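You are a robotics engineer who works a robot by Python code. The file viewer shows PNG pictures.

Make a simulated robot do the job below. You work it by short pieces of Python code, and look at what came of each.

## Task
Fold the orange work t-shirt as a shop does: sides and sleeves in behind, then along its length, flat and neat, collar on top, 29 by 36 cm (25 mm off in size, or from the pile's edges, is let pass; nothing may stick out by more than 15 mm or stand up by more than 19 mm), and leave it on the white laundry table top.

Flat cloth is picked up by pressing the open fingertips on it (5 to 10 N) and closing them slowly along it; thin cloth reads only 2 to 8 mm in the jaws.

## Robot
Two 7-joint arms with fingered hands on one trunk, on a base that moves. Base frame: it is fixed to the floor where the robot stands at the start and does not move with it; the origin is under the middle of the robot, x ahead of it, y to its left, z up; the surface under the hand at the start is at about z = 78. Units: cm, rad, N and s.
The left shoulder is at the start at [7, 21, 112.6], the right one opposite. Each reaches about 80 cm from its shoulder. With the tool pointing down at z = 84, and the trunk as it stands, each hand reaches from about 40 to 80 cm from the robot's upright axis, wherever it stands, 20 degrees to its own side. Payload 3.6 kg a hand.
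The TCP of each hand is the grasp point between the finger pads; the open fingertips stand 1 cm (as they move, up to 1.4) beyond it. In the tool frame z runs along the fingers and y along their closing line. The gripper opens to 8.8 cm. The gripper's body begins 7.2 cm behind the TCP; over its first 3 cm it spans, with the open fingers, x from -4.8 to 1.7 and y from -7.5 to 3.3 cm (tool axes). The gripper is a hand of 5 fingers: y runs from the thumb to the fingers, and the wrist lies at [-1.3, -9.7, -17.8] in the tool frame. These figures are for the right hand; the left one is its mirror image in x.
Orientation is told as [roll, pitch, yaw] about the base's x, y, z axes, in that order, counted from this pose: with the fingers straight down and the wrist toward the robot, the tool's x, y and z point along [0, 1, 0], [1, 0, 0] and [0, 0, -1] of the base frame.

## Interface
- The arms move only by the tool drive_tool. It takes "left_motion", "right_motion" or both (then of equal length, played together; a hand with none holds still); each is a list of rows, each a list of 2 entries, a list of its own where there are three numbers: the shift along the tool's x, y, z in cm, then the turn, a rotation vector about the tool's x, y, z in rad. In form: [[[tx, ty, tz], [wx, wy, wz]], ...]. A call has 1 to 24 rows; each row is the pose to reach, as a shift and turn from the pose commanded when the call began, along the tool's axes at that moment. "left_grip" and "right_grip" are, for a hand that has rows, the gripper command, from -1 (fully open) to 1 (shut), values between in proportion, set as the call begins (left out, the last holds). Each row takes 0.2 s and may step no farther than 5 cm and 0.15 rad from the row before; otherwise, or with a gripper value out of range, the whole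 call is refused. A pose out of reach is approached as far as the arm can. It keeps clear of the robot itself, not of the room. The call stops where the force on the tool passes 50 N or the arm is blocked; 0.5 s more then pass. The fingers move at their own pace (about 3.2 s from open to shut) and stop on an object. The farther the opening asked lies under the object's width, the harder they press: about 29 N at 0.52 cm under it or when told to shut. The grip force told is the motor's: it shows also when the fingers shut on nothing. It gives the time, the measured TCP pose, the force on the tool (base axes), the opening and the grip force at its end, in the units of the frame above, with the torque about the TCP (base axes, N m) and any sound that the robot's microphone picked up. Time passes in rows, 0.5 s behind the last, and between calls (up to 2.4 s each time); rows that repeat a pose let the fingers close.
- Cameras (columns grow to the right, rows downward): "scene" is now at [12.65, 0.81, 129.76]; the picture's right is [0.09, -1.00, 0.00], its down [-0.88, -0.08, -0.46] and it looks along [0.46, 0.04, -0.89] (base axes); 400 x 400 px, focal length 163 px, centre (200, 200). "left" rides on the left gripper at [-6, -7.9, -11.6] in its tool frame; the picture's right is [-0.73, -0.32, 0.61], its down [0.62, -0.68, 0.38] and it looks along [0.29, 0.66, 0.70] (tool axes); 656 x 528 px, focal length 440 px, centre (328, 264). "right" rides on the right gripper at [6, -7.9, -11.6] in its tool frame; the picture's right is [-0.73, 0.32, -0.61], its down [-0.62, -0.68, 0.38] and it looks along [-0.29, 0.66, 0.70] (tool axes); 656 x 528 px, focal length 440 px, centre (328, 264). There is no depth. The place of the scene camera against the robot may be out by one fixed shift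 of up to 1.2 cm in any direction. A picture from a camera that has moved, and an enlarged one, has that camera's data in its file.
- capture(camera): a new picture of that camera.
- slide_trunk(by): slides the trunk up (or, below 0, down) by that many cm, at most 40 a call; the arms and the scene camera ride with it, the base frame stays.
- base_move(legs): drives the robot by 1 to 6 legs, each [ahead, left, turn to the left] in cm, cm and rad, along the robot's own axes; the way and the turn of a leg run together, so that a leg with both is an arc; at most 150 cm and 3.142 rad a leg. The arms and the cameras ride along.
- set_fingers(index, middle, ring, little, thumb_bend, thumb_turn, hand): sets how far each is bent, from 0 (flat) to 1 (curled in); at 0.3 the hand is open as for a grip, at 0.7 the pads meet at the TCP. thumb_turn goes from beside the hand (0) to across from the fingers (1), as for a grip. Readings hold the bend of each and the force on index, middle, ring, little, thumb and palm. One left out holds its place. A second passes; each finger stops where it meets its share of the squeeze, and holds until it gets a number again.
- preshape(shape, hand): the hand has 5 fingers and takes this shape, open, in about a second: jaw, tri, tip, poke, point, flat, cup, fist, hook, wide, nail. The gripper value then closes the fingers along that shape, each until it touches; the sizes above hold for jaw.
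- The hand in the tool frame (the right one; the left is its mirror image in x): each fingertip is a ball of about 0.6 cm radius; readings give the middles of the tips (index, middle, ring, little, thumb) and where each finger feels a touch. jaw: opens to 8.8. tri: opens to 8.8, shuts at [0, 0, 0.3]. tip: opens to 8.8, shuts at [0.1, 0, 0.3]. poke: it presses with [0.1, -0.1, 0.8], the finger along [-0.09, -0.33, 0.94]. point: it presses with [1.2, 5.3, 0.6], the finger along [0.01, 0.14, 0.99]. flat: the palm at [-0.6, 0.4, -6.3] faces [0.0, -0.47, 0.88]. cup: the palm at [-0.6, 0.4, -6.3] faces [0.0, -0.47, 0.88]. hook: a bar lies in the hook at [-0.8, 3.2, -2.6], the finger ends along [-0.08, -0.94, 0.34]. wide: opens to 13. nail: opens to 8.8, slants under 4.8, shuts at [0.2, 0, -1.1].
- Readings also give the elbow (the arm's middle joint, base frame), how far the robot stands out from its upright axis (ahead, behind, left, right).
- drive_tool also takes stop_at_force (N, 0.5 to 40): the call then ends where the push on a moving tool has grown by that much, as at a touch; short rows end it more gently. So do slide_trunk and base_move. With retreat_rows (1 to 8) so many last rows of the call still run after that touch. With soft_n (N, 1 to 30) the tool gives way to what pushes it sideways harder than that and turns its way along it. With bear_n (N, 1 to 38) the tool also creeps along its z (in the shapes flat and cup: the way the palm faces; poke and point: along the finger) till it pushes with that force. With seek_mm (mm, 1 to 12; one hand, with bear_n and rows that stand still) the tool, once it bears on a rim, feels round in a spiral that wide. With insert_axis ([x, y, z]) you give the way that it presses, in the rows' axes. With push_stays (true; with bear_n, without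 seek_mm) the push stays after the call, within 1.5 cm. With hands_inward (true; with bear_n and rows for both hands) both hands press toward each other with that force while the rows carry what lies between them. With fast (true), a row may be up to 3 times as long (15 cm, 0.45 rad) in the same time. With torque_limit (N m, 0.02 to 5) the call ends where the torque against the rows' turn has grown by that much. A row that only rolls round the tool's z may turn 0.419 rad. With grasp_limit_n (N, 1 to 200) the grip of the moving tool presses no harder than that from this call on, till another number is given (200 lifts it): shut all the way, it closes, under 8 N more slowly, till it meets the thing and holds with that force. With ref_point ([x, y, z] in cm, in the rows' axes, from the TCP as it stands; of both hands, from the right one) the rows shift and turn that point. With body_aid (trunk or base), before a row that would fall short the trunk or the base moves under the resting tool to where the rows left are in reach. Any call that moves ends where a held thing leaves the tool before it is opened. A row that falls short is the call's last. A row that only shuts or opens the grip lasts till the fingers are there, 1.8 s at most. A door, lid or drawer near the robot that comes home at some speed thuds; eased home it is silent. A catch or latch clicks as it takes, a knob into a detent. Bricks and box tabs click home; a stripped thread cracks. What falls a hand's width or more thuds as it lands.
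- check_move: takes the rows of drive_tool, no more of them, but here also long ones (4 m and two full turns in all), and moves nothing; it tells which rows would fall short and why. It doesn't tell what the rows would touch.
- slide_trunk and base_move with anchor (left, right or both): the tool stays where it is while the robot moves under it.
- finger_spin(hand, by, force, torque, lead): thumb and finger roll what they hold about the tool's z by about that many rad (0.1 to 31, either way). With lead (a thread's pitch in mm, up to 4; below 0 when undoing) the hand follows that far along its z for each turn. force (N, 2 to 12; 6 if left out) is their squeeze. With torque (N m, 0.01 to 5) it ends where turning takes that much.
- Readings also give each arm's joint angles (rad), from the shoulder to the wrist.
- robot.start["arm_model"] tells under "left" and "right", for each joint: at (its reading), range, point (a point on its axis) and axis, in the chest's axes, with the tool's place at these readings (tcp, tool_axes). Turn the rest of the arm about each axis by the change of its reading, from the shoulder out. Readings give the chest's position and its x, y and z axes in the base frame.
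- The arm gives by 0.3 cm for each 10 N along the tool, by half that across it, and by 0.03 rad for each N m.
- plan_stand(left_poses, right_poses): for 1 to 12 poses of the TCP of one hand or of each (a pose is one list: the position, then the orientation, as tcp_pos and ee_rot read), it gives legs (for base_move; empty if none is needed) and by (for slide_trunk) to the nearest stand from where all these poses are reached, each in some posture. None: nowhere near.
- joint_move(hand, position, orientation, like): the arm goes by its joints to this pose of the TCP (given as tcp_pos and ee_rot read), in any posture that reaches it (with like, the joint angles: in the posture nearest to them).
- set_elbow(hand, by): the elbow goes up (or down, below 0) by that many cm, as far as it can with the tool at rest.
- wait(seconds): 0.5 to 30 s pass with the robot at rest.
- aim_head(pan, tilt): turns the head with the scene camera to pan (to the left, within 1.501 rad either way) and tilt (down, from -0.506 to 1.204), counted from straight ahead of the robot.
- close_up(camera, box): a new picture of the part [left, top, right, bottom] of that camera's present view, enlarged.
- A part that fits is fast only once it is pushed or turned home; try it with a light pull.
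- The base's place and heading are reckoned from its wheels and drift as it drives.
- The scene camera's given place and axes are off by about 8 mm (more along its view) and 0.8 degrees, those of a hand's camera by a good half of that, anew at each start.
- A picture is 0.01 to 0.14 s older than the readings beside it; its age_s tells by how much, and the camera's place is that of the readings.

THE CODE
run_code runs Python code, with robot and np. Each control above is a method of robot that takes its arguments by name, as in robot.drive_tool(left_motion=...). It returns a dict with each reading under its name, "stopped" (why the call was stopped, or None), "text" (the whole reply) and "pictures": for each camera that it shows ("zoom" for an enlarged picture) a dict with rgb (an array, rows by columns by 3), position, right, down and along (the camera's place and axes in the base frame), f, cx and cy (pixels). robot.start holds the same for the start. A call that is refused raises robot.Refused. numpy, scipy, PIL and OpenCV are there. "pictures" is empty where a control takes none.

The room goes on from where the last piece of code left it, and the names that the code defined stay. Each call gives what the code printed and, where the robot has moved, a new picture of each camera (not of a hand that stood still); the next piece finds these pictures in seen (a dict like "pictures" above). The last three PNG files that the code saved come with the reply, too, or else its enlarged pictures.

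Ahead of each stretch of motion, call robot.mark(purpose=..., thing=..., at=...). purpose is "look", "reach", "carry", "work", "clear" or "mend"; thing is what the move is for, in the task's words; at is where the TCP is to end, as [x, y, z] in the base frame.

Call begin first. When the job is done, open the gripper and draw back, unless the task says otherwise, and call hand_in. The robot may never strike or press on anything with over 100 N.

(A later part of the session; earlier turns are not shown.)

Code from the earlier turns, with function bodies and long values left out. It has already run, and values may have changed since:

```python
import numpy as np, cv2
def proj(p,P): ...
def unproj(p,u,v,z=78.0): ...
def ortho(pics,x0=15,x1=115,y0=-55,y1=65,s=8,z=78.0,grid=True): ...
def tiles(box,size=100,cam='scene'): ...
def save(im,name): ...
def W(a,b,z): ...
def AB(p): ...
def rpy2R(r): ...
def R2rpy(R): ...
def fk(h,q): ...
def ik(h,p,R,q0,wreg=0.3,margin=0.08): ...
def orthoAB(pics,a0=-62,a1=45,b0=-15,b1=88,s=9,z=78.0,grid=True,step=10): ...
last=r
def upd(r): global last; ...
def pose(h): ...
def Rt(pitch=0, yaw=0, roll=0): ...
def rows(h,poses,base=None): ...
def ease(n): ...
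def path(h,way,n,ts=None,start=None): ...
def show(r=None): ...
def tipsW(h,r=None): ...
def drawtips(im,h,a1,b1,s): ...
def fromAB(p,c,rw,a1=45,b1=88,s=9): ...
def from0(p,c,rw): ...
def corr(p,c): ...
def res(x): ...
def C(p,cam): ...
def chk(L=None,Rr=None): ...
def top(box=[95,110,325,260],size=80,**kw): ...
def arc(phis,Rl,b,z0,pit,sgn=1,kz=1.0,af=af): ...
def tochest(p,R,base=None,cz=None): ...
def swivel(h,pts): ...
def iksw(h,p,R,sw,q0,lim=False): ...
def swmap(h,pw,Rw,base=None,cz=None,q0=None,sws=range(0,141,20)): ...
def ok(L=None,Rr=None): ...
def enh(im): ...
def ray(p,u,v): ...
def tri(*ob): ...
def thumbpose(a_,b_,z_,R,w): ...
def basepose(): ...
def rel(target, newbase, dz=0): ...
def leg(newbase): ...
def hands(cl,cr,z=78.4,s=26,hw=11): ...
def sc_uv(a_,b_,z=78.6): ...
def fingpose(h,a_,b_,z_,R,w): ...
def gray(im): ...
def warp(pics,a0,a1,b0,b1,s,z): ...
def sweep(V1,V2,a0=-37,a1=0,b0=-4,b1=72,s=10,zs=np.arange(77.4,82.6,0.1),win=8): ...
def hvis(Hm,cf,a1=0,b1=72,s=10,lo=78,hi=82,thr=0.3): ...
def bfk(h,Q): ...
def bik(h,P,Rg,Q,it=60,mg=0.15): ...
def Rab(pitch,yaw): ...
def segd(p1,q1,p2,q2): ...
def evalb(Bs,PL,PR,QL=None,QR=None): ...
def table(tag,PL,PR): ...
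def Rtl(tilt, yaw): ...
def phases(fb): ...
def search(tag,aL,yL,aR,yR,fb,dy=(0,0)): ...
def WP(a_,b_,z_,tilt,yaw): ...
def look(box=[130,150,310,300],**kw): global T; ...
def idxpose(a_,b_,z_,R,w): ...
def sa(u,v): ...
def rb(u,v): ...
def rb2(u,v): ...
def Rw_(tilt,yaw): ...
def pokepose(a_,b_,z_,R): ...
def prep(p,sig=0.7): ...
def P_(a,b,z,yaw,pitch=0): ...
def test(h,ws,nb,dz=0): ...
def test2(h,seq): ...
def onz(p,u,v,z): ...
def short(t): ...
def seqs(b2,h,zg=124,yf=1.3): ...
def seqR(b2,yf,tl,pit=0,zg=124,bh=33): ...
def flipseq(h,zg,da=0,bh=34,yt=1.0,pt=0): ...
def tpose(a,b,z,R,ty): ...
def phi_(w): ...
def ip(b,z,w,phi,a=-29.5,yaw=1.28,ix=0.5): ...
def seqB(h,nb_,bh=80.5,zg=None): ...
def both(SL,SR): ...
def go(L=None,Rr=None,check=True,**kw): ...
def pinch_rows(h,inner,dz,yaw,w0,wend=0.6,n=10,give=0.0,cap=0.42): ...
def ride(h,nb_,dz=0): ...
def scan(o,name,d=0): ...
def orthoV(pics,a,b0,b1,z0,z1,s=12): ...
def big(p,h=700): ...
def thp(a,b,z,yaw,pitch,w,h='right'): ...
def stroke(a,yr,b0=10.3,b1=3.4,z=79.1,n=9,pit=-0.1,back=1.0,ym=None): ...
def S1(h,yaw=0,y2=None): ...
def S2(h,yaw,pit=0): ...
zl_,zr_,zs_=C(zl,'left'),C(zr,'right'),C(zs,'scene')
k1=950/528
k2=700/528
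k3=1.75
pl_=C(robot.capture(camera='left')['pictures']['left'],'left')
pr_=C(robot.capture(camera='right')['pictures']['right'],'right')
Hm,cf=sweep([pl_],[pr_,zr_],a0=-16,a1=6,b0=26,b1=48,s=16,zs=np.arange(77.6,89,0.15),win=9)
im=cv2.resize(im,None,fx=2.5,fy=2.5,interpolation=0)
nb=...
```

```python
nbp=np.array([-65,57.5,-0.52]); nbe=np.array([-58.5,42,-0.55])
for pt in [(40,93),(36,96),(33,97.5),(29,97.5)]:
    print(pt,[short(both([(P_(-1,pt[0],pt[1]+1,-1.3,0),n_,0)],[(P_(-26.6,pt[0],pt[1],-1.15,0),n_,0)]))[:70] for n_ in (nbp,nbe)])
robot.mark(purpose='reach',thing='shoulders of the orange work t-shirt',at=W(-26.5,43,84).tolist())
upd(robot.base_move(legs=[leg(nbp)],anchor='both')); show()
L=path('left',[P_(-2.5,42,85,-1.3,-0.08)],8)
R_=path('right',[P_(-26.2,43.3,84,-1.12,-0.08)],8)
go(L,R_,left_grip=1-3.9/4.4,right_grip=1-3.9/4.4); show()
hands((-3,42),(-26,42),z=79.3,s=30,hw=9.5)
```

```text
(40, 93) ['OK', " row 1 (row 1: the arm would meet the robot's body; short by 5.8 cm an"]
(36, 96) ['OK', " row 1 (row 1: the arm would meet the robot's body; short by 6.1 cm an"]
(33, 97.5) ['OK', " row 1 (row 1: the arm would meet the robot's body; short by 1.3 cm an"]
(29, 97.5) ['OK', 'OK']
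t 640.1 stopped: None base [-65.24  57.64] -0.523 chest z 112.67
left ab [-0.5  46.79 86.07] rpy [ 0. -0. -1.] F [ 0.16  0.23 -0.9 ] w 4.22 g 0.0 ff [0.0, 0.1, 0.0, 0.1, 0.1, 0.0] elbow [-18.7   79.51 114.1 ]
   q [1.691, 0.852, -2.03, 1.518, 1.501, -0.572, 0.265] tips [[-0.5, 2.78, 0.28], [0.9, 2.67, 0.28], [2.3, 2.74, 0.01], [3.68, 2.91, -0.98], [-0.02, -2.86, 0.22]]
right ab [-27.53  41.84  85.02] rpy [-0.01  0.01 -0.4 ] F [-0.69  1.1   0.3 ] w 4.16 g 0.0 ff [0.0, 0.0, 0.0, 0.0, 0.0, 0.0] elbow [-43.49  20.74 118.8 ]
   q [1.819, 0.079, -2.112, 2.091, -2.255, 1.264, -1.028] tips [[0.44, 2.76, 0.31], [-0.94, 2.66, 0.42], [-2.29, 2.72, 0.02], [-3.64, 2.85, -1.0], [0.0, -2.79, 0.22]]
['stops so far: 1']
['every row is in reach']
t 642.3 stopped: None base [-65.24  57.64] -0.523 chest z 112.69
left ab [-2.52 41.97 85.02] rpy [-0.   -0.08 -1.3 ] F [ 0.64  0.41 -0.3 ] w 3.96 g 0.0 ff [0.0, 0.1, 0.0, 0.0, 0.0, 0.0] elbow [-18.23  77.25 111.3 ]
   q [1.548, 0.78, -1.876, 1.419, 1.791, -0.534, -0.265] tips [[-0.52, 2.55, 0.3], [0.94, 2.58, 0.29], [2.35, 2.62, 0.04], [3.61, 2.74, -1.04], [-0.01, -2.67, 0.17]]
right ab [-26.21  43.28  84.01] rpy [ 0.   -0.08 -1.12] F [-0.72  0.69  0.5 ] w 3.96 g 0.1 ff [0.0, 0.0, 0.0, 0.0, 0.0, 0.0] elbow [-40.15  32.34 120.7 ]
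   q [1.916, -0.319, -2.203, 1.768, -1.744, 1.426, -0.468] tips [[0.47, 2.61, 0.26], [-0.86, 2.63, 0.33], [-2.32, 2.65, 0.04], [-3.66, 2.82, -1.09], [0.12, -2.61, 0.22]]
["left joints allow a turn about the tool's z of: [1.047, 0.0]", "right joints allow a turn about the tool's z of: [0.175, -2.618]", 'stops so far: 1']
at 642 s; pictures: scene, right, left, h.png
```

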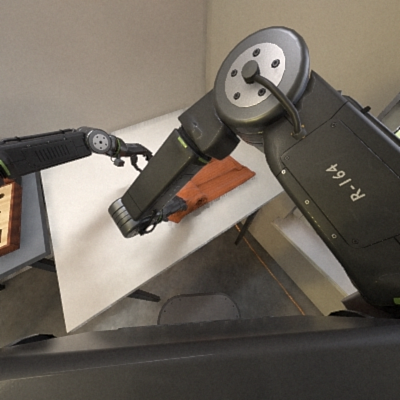

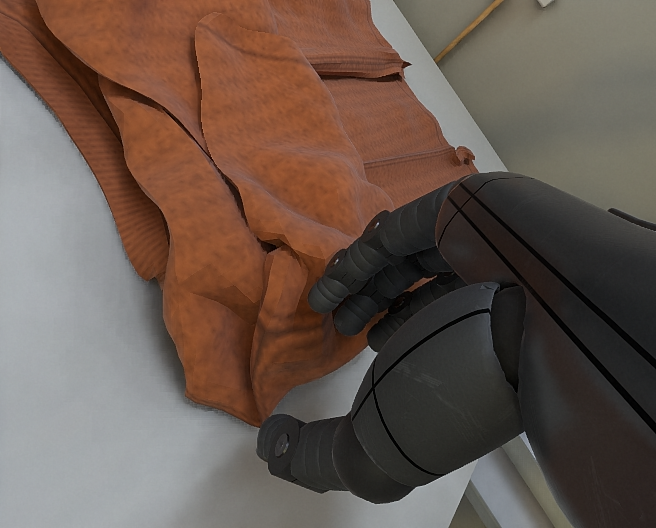

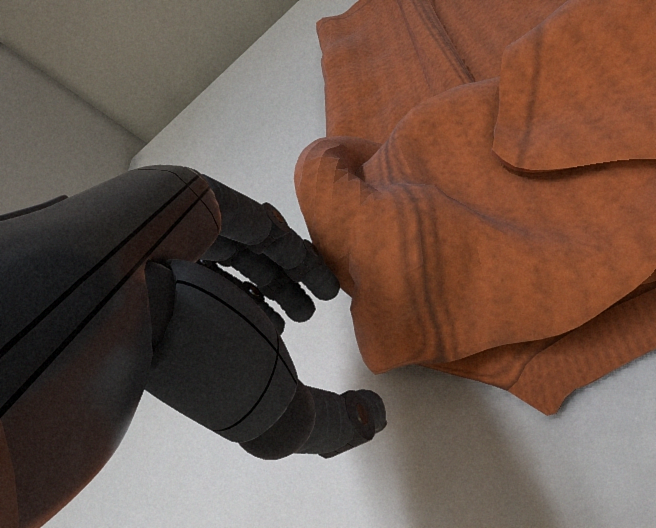

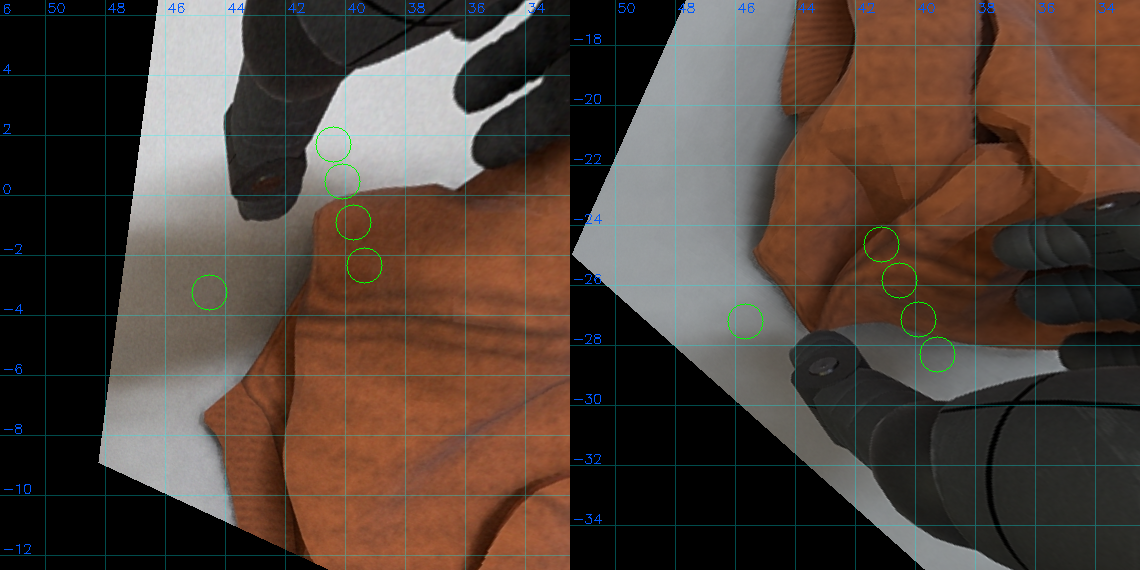

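```python
L=path('left',[P_(-2.5,42,82.6,-1.3,-0.08),P_(-2.6,43.0,79.4,-1.3,-0.08)],8)
R_=path('right',[P_(-26.4,43.3,82,-1.1,-0.08),P_(-26.4,43.6,79.4,-1.1,-0.08)],8)
robot.mark(purpose='reach',thing='shoulders of the orange work t-shirt',at=R_[-1][0].tolist())
go(L,R_)
pl,pr=pose('left'),pose('right')
go([pl]*4,[pr]*4,bear_n=5); show()
print([np.round(AB(t),2).tolist() for t in tipsW('left')]);print([np.round(AB(t),2).tolist() for t in tipsW('right')])
hands((-3,42),(-26,42),z=78.8,s=30,hw=9.5)
```

```text
['every row is in reach']
['every row is in reach']
t 645.9 stopped: None base [-65.24  57.64] -0.523 chest z 112.66
left ab [-2.57 43.   79.27] rpy [ 0.   -0.08 -1.3 ] F [-0.1   0.59  5.8 ] w 3.89 g 0.1 ff [0.0, 0.1, 0.0, 0.1, 5.3, 0.0] elbow [-18.49  77.01 108.1 ]
   q [1.412, 0.764, -1.857, 1.353, 1.778, -0.45, -0.344] tips [[-0.44, 2.45, 0.31], [0.94, 2.58, 0.29], [2.35, 2.62, 0.04], [3.61, 2.74, -1.04], [-0.1, -2.63, 0.31]]
right ab [-26.4   43.56  79.19] rpy [-0.   -0.08 -1.1 ] F [-0.07  1.    2.  ] w 4.0 g 0.1 ff [0.0, 0.1, 0.0, 0.1, 0.2, 0.1] elbow [-39.26  33.1  116.8 ]
   q [1.787, -0.361, -2.285, 1.7, -1.836, 1.403, -0.442] tips [[0.57, 2.47, 0.3], [-0.83, 2.5, 0.24], [-2.32, 2.65, 0.04], [-3.66, 2.82, -1.09], [0.12, -2.61, 0.22]]
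["left joints allow a turn about the tool's z of: [1.047, 0.0]", "right joints allow a turn about the tool's z of: [0.175, -2.443]", 'stops so far: 1']
[[-2.34, 40.5, 79.16], [-0.97, 40.75, 79.2], [0.39, 41.11, 79.46], [1.61, 41.41, 80.55], [-3.36, 45.47, 78.75]]
[[-24.76, 41.61, 79.09], [-26.0, 40.95, 79.16], [-27.26, 40.16, 79.37], [-28.42, 39.48, 80.51], [-27.46, 45.92, 78.76]]
at 646 s; pictures: scene, right, left, h.png
```

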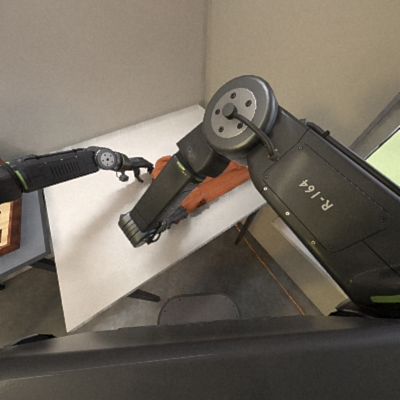

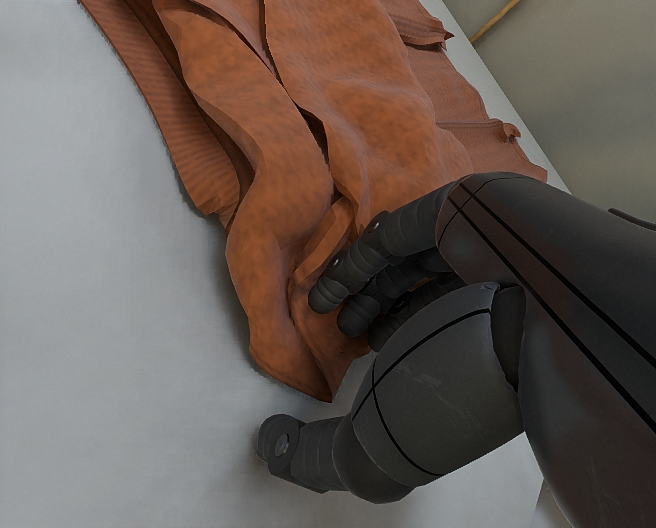

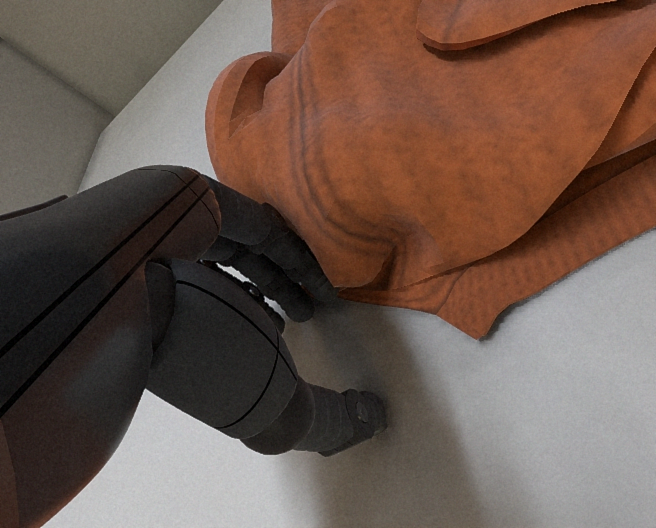

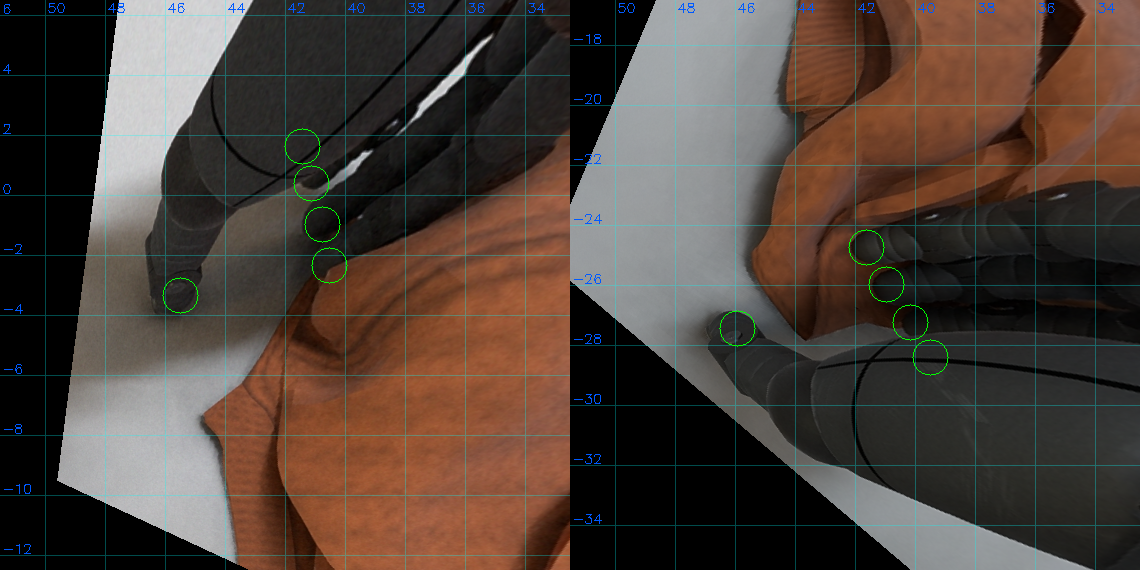

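```python
pr=pose('right')
R_=[(pr[0]+pr[1][:,1]*0.5*min(1,(k+1)/6),pr[1]) for k in range(10)]
go(None,[pr]*2,bear_n=5)
pr=pose('right')
R_=[(pr[0]+pr[1][:,1]*0.5*min(1,(k+1)/6),pr[1]) for k in range(10)]
go(None,R_,bear_n=5,right_grip=1,grasp_limit_n=12); show()
robot.mark(purpose='mend',thing='far shoulder of the orange work t-shirt',at=W(-3,46,82).tolist())
L=path('left',[P_(-2.2,44.5,80.3,-1.3,-0.05),P_(-3,46.5,82,-1.3,0)],6)
R_=path('right',[P_(-26.2,43.3,80.3,-1.1,-0.03)],6)
go(L,R_); show()
hands((-3,42),(-26,42),z=78.8,s=30,hw=9.5)
```

```text
['every row is in reach']
['every row is in reach']
t 650.9 stopped: None base [-65.24  57.64] -0.523 chest z 112.66
left ab [-2.55 43.02 79.25] rpy [ 0.01 -0.08 -1.3 ] F [0.26 0.85 5.1 ] w 3.87 g 0.1 ff [0.0, 0.0, 0.0, 0.1, 4.7, 0.0] elbow [-18.49  77.01 108.  ]
   q [1.41, 0.764, -1.855, 1.351, 1.78, -0.452, -0.349] tips [[-0.48, 2.51, 0.39], [0.94, 2.58, 0.29], [2.35, 2.62, 0.04], [3.61, 2.74, -1.04], [-0.1, -2.63, 0.31]]
right ab [-26.21  43.17  79.34] rpy [-0.   -0.08 -1.1 ] F [-0.99  2.27  4.3 ] w 0.0 g 12.1 ff [0.0, 0.0, 0.0, 0.1, 0.1, 0.0] elbow [-39.31  32.79 116.9 ]
   q [1.791, -0.349, -2.286, 1.702, -1.838, 1.398, -0.449] tips [[1.06, 0.15, 0.26], [-0.98, 0.34, 0.33], [-2.23, -0.09, 0.1], [-3.56, -0.07, -1.01], [0.05, -0.96, 0.48]]
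["right joints allow a turn about the tool's z of: [0.175, -2.269]", 'stops so far: 1']
['every row is in reach']
t 652.5 stopped: None base [-65.24  57.64] -0.523 chest z 112.69
left ab [-2.97 46.46 81.71] rpy [-0.   -0.   -1.29] F [ 0.1   0.02 -0.6 ] w 3.91 g 0.0 ff [0.2, 0.0, 0.0, 0.1, 0.0, 0.0] elbow [-18.84  79.69 110.2 ]
   q [1.497, 0.857, -1.881, 1.461, 1.737, -0.564, -0.274] tips [[-0.51, 2.62, 0.33], [0.94, 2.58, 0.29], [2.35, 2.62, 0.04], [3.61, 2.74, -1.04], [-0.01, -2.71, 0.28]]
right ab [-26.16  43.26  80.12] rpy [-0.   -0.03 -1.1 ] F [-0.76  0.89  0.5 ] w 0.0 g 12.2 ff [0.0, 0.0, 0.0, 0.1, 0.0, 0.0] elbow [-39.53  31.03 116.9 ]
   q [1.78, -0.291, -2.232, 1.723, -1.848, 1.414, -0.487] tips [[1.06, 0.15, 0.26], [-1.06, 0.29, 0.34], [-2.23, -0.09, 0.1], [-3.56, -0.07, -1.01], [-0.11, -0.73, 0.29]]
["left joints allow a turn about the tool's z of: [1.047, 0.0]", "right joints allow a turn about the tool's z of: [0.349, -2.443]", 'stops so far: 1']
at 653 s; pictures: scene, right, left, h.png
```

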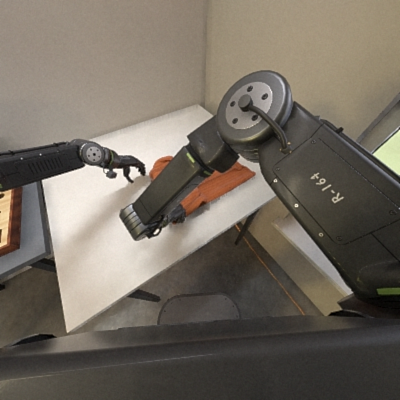

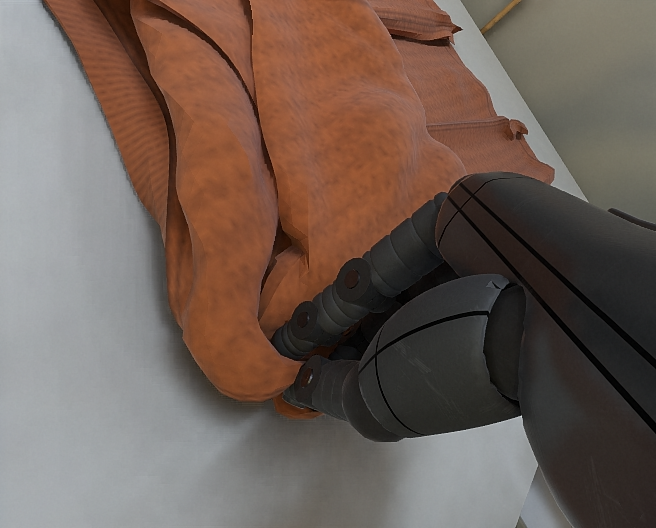

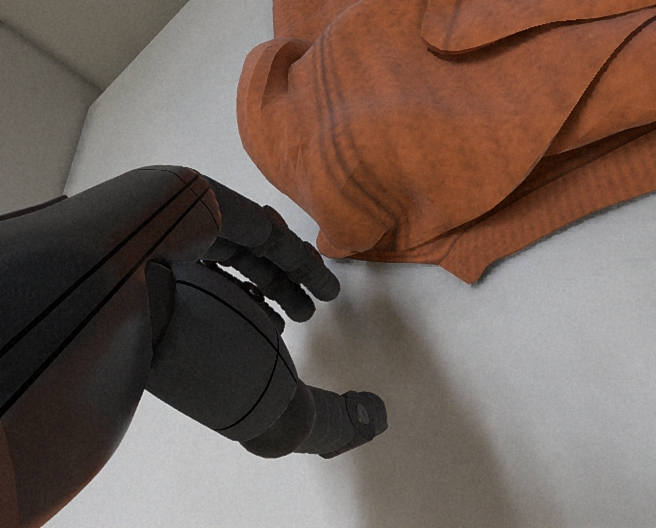

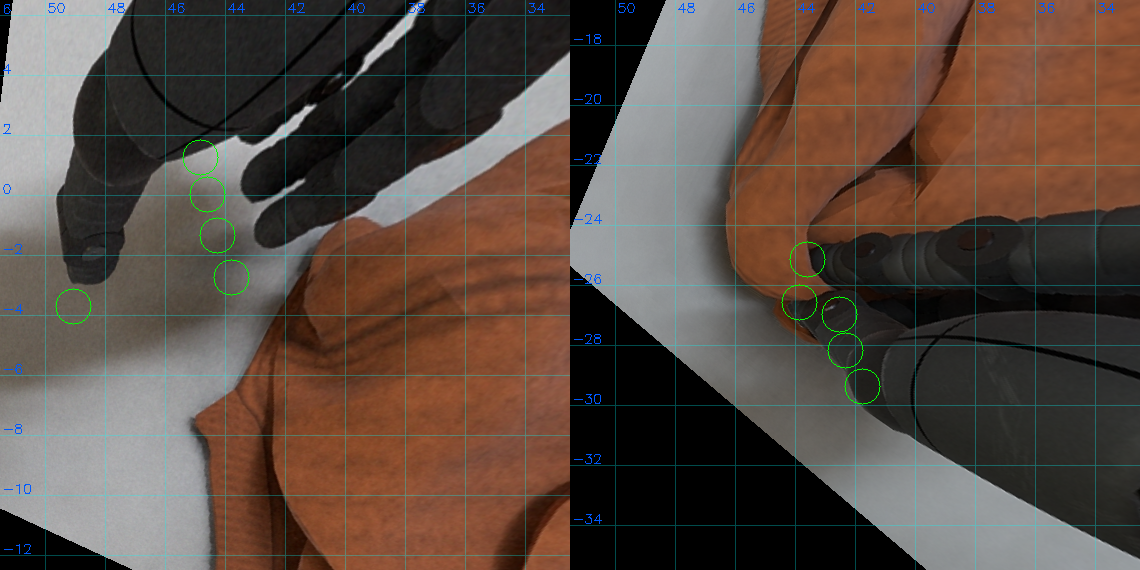

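```python
def ixp(a,b,z,yaw,pitch,w,h='left'):
    R=Rt(pitch,yaw); return (W(a,b,z)-R@np.array([-0.5 if h=='left' else 0.5,w/2+0.62,0.33]),R)
w=0.6
L1=path('left',[ixp(-2.5,42.6,82,-1.3,-0.3,w),ixp(-2.3,40.4,81.6,-1.3,-0.42,w),ixp(-2.3,39.9,79.5,-1.3,-0.42,w)],11)
robot.mark(purpose='mend',thing='far shoulder of the orange work t-shirt',at=L1[-1][0].tolist())
go(L1,left_grip=1-w/4.4); show()
print([np.round(AB(t),2).tolist() for t in tipsW('left')])
hands((-3,42),(-26,42),z=78.8,s=30,hw=9.5)
```

```text
['every row is in reach']
t 655.3 stopped: None base [-65.24  57.64] -0.523 chest z 112.69
left ab [-2.13 41.03 79.44] rpy [-0.   -0.41 -1.31] F [0.23 0.44 0.1 ] w 0.68 g 0.1 ff [0.1, 0.0, 0.0, 0.0, 0.6, 0.0] elbow [-20.78  79.77 101.9 ]
   q [1.068, 0.82, -1.452, 1.353, 2.047, -0.281, -0.855] tips [[-0.41, 0.93, 0.25], [0.82, 0.85, 0.25], [2.31, 0.97, 0.12], [3.67, 1.11, -1.02], [-0.05, -0.91, 0.23]]
right ab [-26.17  43.26  80.11] rpy [-0.   -0.03 -1.1 ] F [-0.35  0.85  0.2 ] w 0.0 g 12.1 ff [0.0, 0.0, 0.0, 0.0, 0.0, 0.1] elbow [-39.54  31.13 116.9 ]
   q [1.78, -0.291, -2.232, 1.721, -1.848, 1.414, -0.487] tips [[1.06, 0.15, 0.26], [-1.06, 0.29, 0.34], [-2.23, -0.09, 0.1], [-3.56, -0.07, -1.01], [-0.11, -0.73, 0.29]]
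["left joints allow a turn about the tool's z of: [1.222, 0.0]", 'stops so far: 1']
[[-2.28, 40.01, 79.58], [-1.11, 40.4, 79.55], [0.34, 40.74, 79.71], [1.57, 41.41, 80.81], [-2.38, 41.74, 78.86]]
at 655 s; pictures: scene, left, h.png
```

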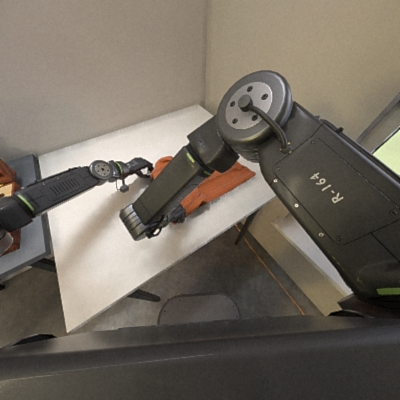

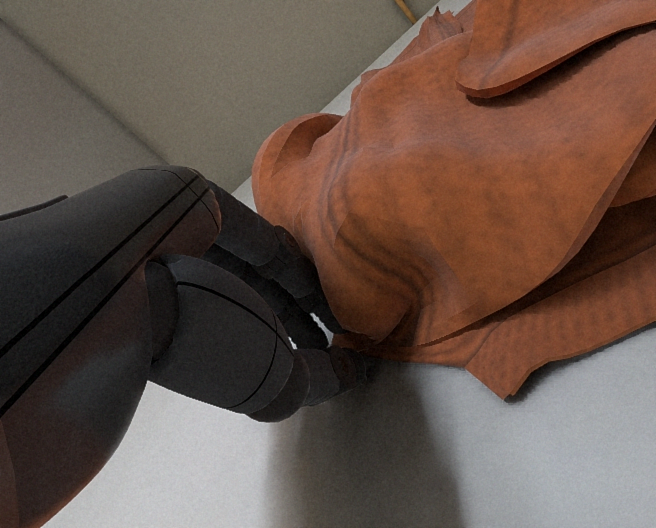

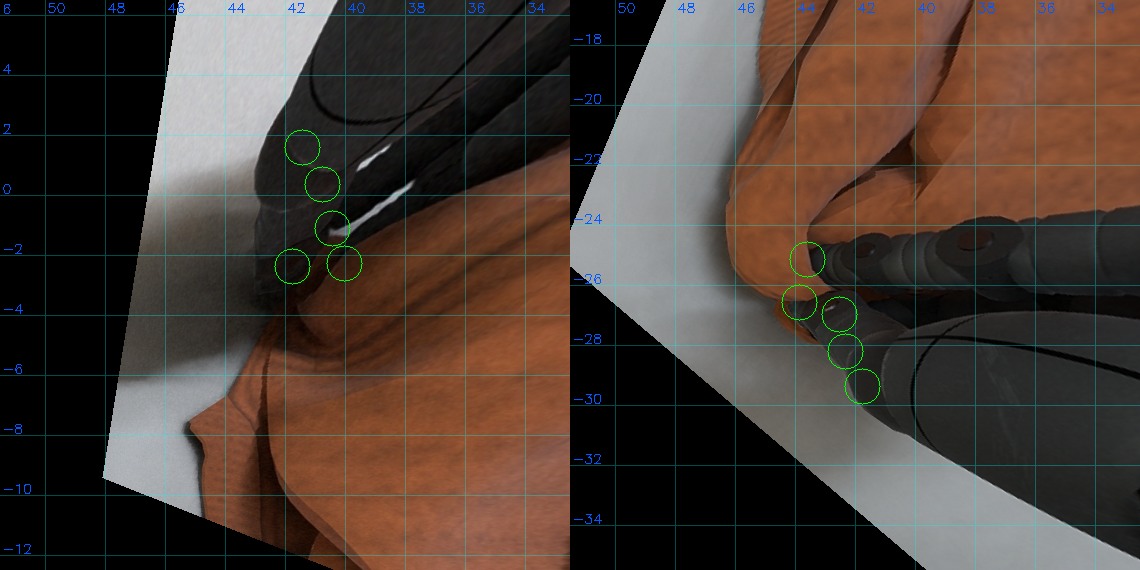

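```python
L1=path('left',[ixp(-2.3,39.9,79.1,-1.3,-0.22,w)],3)
L2=path('left',[ixp(-1.9,44.6,79.1,-1.3,-0.22,w)],7,start=L1[-1])
go(L1+L2); show()
print([np.round(AB(t),2).tolist() for t in tipsW('left')])
hands((-3,42),(-26,42),z=78.8,s=30,hw=9.5)
```

```text
['every row is in reach']
t 660.3 stopped: None base [-65.24  57.64] -0.523 chest z 112.73
left ab [-1.72 45.59 79.25] rpy [-0.   -0.22 -1.3 ] F [ 0.25 -0.87  2.2 ] w 0.75 g 0.0 ff [0.1, 0.0, 0.0, 0.0, 2.8, 0.1] elbow [-19.74  80.85 106.2 ]
   q [1.279, 0.888, -1.714, 1.393, 1.946, -0.365, -0.62] tips [[-0.41, 0.93, 0.25], [0.82, 0.85, 0.25], [2.31, 0.97, 0.12], [3.67, 1.11, -1.02], [0.14, -1.06, 0.13]]
right ab [-26.18  43.25  80.11] rpy [-0.   -0.03 -1.1 ] F [-0.33  0.76  0.2 ] w 0.0 g 11.6 ff [0.0, 0.1, 0.0, 0.1, 0.1, 0.0] elbow [-39.54  31.13 116.9 ]
   q [1.778, -0.291, -2.234, 1.721, -1.848, 1.414, -0.487] tips [[1.06, 0.15, 0.26], [-1.06, 0.29, 0.34], [-2.23, -0.09, 0.1], [-3.56, -0.07, -1.01], [-0.11, -0.73, 0.29]]
["left joints allow a turn about the tool's z of: [1.047, 0.0]", 'stops so far: 1']
[[-1.85, 44.56, 79.21], [-0.69, 44.97, 79.19], [0.77, 45.28, 79.34], [2.05, 45.76, 80.48], [-1.85, 46.6, 78.89]]
at 660 s; pictures: scene, left, h.png
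```

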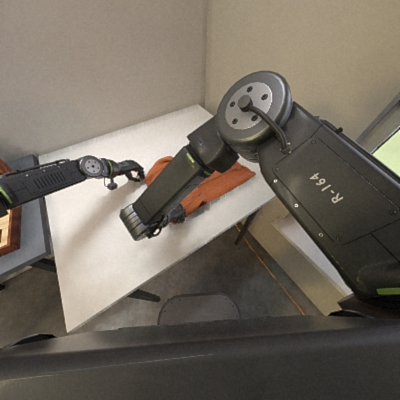

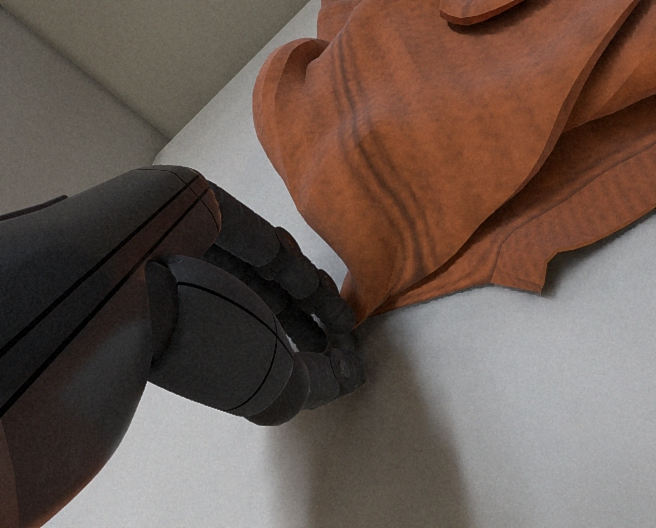

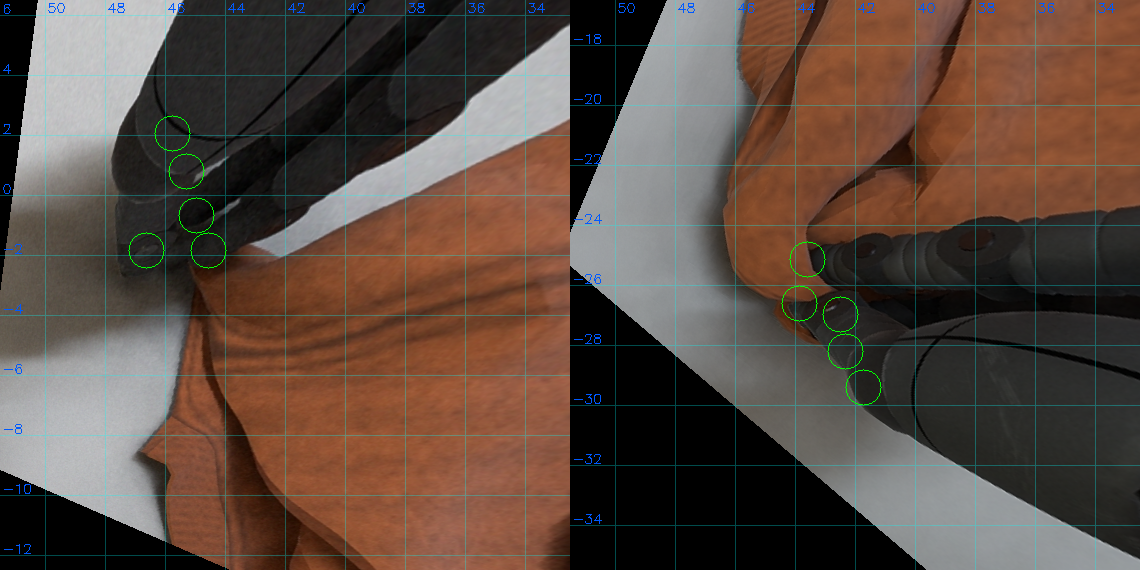

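```python
L=path('left',[P_(-2,45.6,81.5,-1.3,-0.2),P_(-3.4,44.3,83.2,-1.3,-0.2)],7)
robot.mark(purpose='reach',thing='far shoulder of the orange work t-shirt',at=L[-1][0].tolist())
go(L,left_grip=1-3.9/4.4); show()
hands((-3,42),(-26,42),z=79.2,s=30,hw=9.5)
zl=robot.close_up(camera='left',box=[280,180,560,420])['pictures']['zoom']; save(big(zl,800),'a.png')
```

```text
['every row is in reach']
t 662.2 stopped: None base [-65.24  57.64] -0.523 chest z 112.69
left ab [-3.43 44.39 83.13] rpy [ 0.  -0.2 -1.3] F [ 0.02  0.51 -0.4 ] w 3.93 g 0.0 ff [0.0, 0.1, 0.0, 0.1, 0.1, 0.0] elbow [-19.26  81.03 109.8 ]
   q [1.471, 0.904, -1.873, 1.534, 1.782, -0.354, -0.33] tips [[-0.55, 2.49, 0.32], [0.87, 2.7, 0.24], [2.22, 2.59, 0.13], [3.57, 2.83, -1.09], [-0.04, -2.6, 0.23]]
right ab [-26.16  43.26  80.11] rpy [-0.   -0.03 -1.1 ] F [-0.38  1.05  0.2 ] w 0.0 g 12.0 ff [0.0, 0.1, 0.1, 0.0, 0.0, 0.1] elbow [-39.53  31.03 116.9 ]
   q [1.78, -0.291, -2.232, 1.721, -1.848, 1.414, -0.487] tips [[1.06, 0.15, 0.26], [-1.06, 0.29, 0.34], [-2.23, -0.09, 0.1], [-3.56, -0.07, -1.01], [-0.11, -0.73, 0.29]]
["left joints allow a turn about the tool's z of: [0.0, 0.0]", 'stops so far: 1']
at 662 s; pictures: scene, left, h.png, a.png
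```

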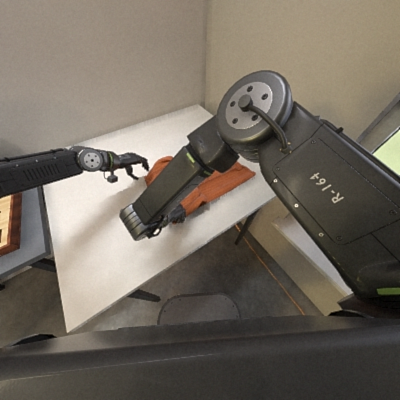

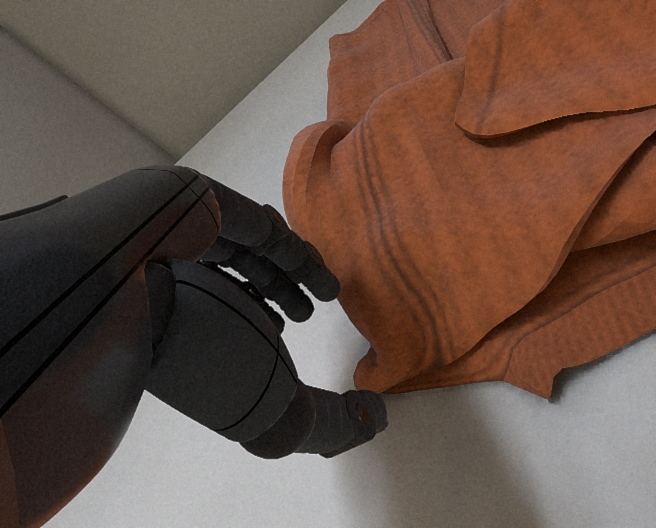

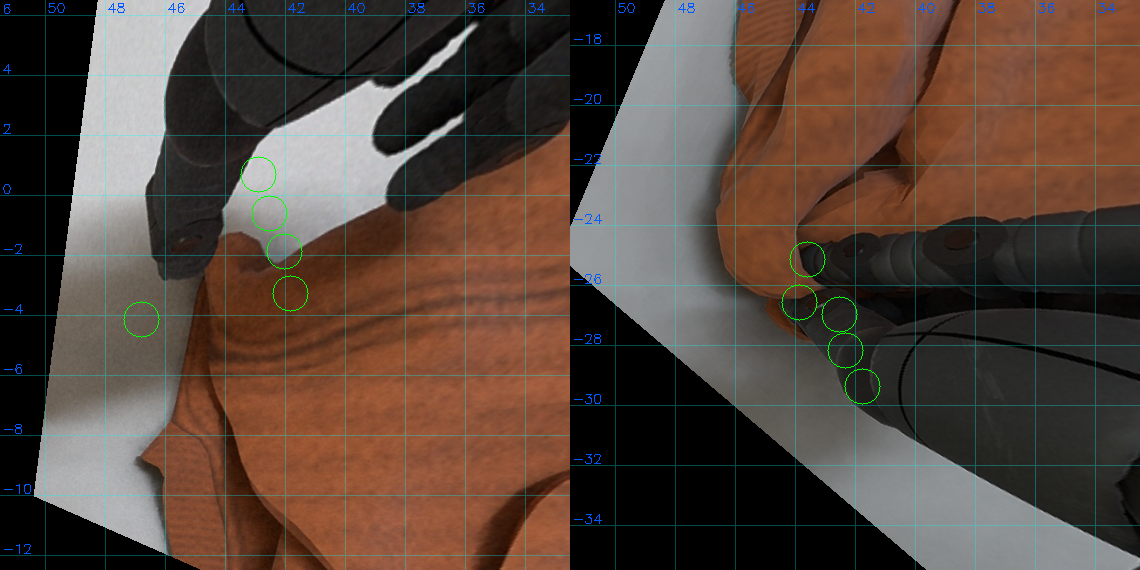

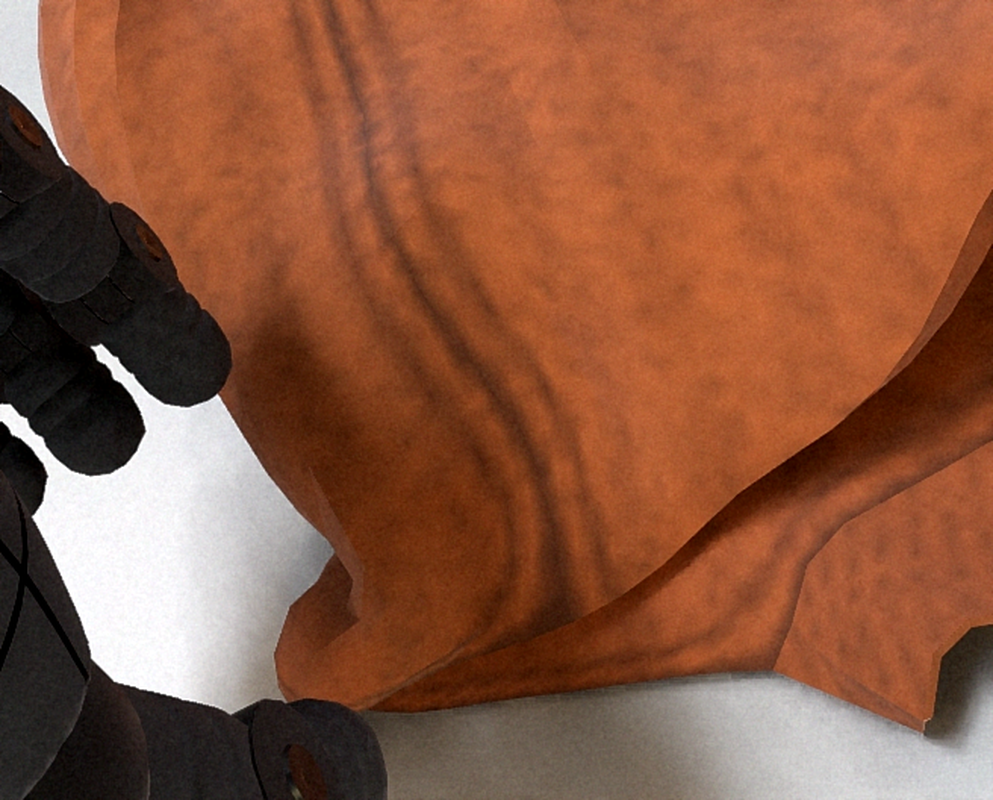

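```python
L=path('left',[ixp(-3.8,41.3,81.6,-1.3,-0.28,3.9),ixp(-3.8,41.4,80.2,-1.3,-0.26,3.9),ixp(-3.8,41.7,79.25,-1.3,-0.09,3.9)],8)
go(L)
pl=pose('left'); go([pl]*2,bear_n=5); show()
print([np.round(AB(t),2).tolist() for t in tipsW('left')])
hands((-3,42),(-26,42),z=78.8,s=30,hw=9.5)
```

```text
['every row is in reach']
['every row is in reach']
t 665.1 stopped: None base [-65.24  57.64] -0.523 chest z 112.69
left ab [-3.91 44.27 79.27] rpy [ 0.01 -0.09 -1.3 ] F [0.07 0.21 3.  ] w 3.96 g 0.0 ff [0.1, 0.1, 0.0, 0.1, 0.6, 0.0] elbow [-18.64  78.5  109.3 ]
   q [1.47, 0.815, -1.953, 1.454, 1.752, -0.379, -0.283] tips [[-0.52, 2.61, 0.39], [0.87, 2.7, 0.24], [2.22, 2.59, 0.13], [3.57, 2.83, -1.09], [-0.04, -2.6, 0.23]]
right ab [-26.2   43.26  80.12] rpy [-0.   -0.03 -1.1 ] F [-0.49  1.13  0.2 ] w 0.0 g 11.9 ff [0.0, 0.0, 0.1, 0.0, 0.0, 0.0] elbow [-39.54  31.13 116.9 ]
   q [1.78, -0.291, -2.232, 1.721, -1.848, 1.414, -0.487] tips [[1.06, 0.15, 0.26], [-1.06, 0.29, 0.34], [-2.23, -0.09, 0.1], [-3.56, -0.07, -1.01], [-0.11, -0.73, 0.29]]
["left joints allow a turn about the tool's z of: [0.0, 0.0]", 'stops so far: 1']
[[-3.71, 41.59, 79.12], [-2.35, 41.88, 79.29], [-1.08, 42.36, 79.4], [0.25, 42.59, 80.65], [-4.62, 46.73, 78.8]]
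at 665 s; pictures: scene, left, h.png
```

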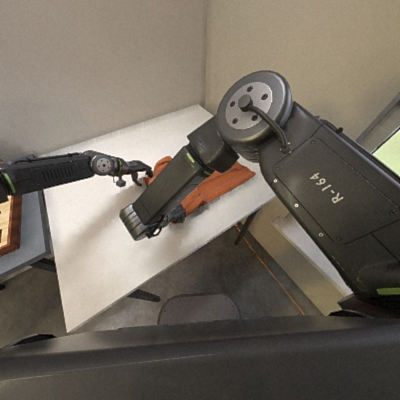

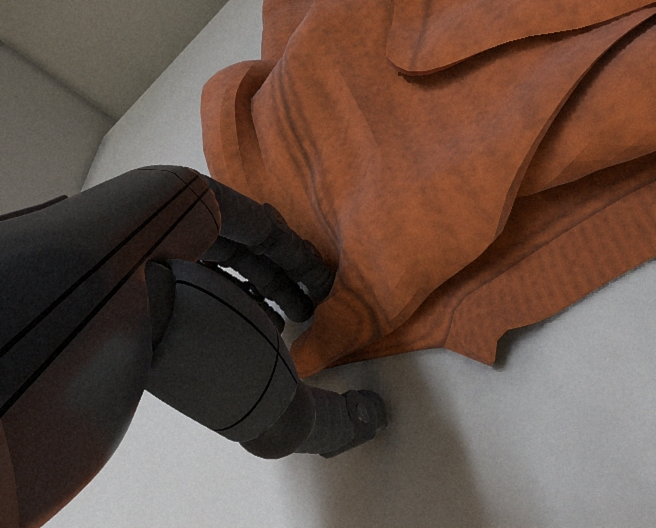

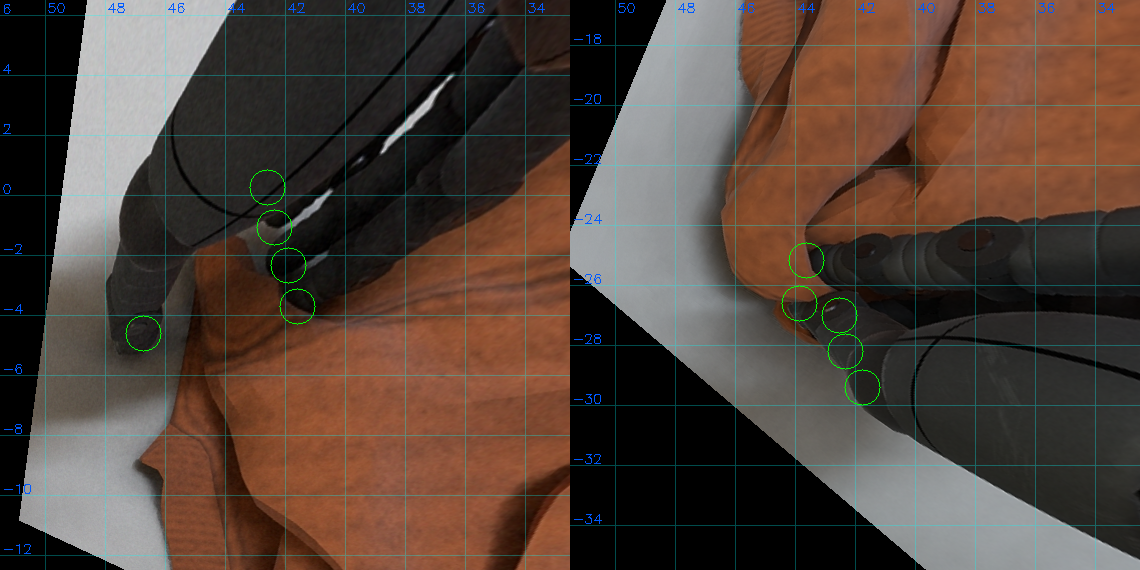

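```python
import inspect
show()
print(last.keys())
```

```text
t 665.1 stopped: None base [-65.24  57.64] -0.523 chest z 112.69
left ab [-3.91 44.27 79.27] rpy [ 0.01 -0.09 -1.3 ] F [0.07 0.21 3.  ] w 3.96 g 0.0 ff [0.1, 0.1, 0.0, 0.1, 0.6, 0.0] elbow [-18.64  78.5  109.3 ]
   q [1.47, 0.815, -1.953, 1.454, 1.752, -0.379, -0.283] tips [[-0.52, 2.61, 0.39], [0.87, 2.7, 0.24], [2.22, 2.59, 0.13], [3.57, 2.83, -1.09], [-0.04, -2.6, 0.23]]
right ab [-26.2   43.26  80.12] rpy [-0.   -0.03 -1.1 ] F [-0.49  1.13  0.2 ] w 0.0 g 11.9 ff [0.0, 0.0, 0.1, 0.0, 0.0, 0.0] elbow [-39.54  31.13 116.9 ]
   q [1.78, -0.291, -2.232, 1.721, -1.848, 1.414, -0.487] tips [[1.06, 0.15, 0.26], [-1.06, 0.29, 0.34], [-2.23, -0.09, 0.1], [-3.56, -0.07, -1.01], [-0.11, -0.73, 0.29]]
["left joints allow a turn about the tool's z of: [0.0, 0.0]", 'stops so far: 1']
dict_keys(['stopped', 'text', 'time_s', 'left_tcp_pos', 'left_ee_rot', 'left_wrist_force', 'left_mean force', 'left_moment', 'left_gripper_width', 'left_grasp_force', 'left_shape', 'left_bend', 'left_finger forces', 'left_fingertips', 'left_touch', 'left_joint angles', 'left_elbow', 'right_tcp_pos', 'right_ee_rot', 'right_wrist_force', 'right_mean force', 'right_moment', 'right_gripper_width', 'right_grasp_force', 'right_shape', 'right_bend', 'right_finger forces', 'right_fingertips', 'right_joint angles', 'right_elbow', "left joints allow a turn about the tool's z of", 'trunk travel left (down, up)', 'robot x, y, heading', 'stands out', 'chest position', 'chest axes', 'head pan, tilt', 'stops so far', 'pictures'])
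at 665 s; pictures: none, as the robot has not moved
```

```python
robot.mark(purpose='reach',thing='orange t-shirt, far shoulder corner',at=[float(x) for x in pose('left')[0]])
rows_=[[[0,0.4*min(1,(k+1)/6),0],[0,0,0]] for k in range(10)]
r=upd(robot.drive_tool(left_motion=rows_,left_grip=1,grasp_limit_n=12,bear_n=5))
show()
hands((-4,43),(-26,43),z=79)
```

```text
t 669.3 stopped: None base [-65.24  57.64] -0.523 chest z 112.69
left ab [-3.83 43.86 79.37] rpy [ 0.01 -0.09 -1.3 ] F [-0.21  1.89  4.7 ] w 0.0 g 11.7 ff [0.0, 0.1, 0.0, 0.1, 0.0, 0.1] elbow [-18.57  78.11 109.3 ]
   q [1.468, 0.803, -1.95, 1.443, 1.751, -0.382, -0.278] tips [[-0.37, 0.98, 0.31], [0.99, 0.3, 0.55], [2.37, 0.02, -0.04], [3.58, 0.08, -1.05], [-0.03, -0.71, 0.36]]
right ab [-26.19  43.27  80.11] rpy [-0.   -0.03 -1.1 ] F [-0.56  0.92  0.2 ] w 0.0 g 11.6 ff [0.0, 0.0, 0.0, 0.0, 0.0, 0.0] elbow [-39.53  31.03 116.9 ]
   q [1.778, -0.291, -2.232, 1.719, -1.848, 1.414, -0.489] tips [[1.06, 0.15, 0.26], [-1.06, 0.29, 0.34], [-2.23, -0.09, 0.1], [-3.56, -0.07, -1.01], [-0.11, -0.73, 0.29]]
["left joints allow a turn about the tool's z of: [0.0, 0.0]", 'stops so far: 1']
at 669 s; pictures: scene, left, h.png
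```

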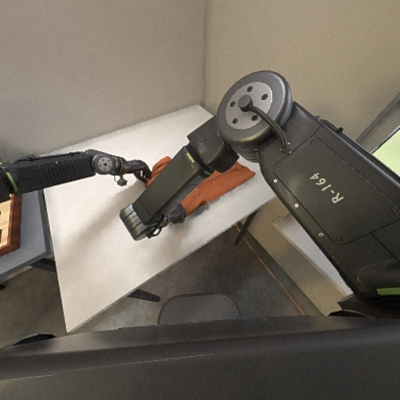

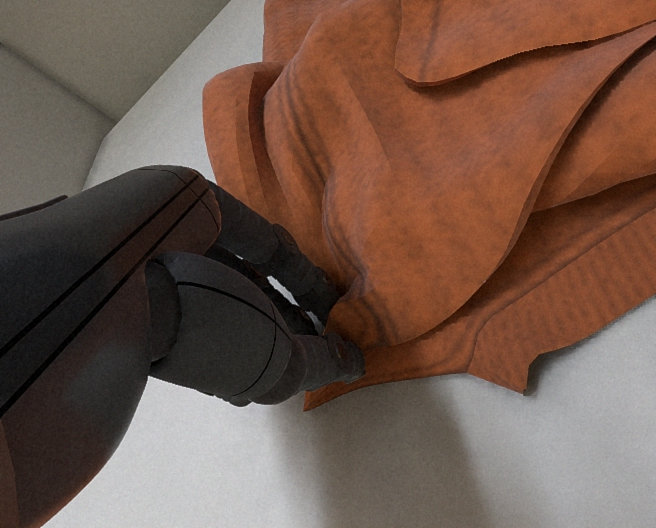

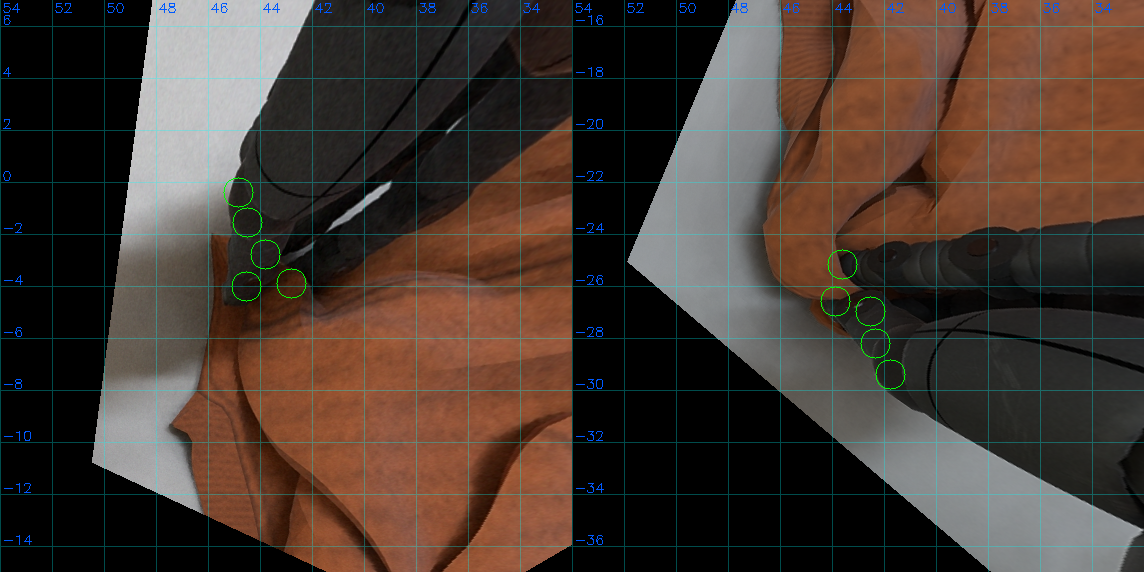

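```python
z1=robot.close_up(camera='left',box=[240,240,480,440])['pictures']['zoom']
save(enh(z1['rgb']),'a.png')
z2=robot.capture(camera='right')['pictures']['right']
save(enh(z2['rgb']),'b.png')
```

```text
at 669 s; pictures: a.png, b.png
```

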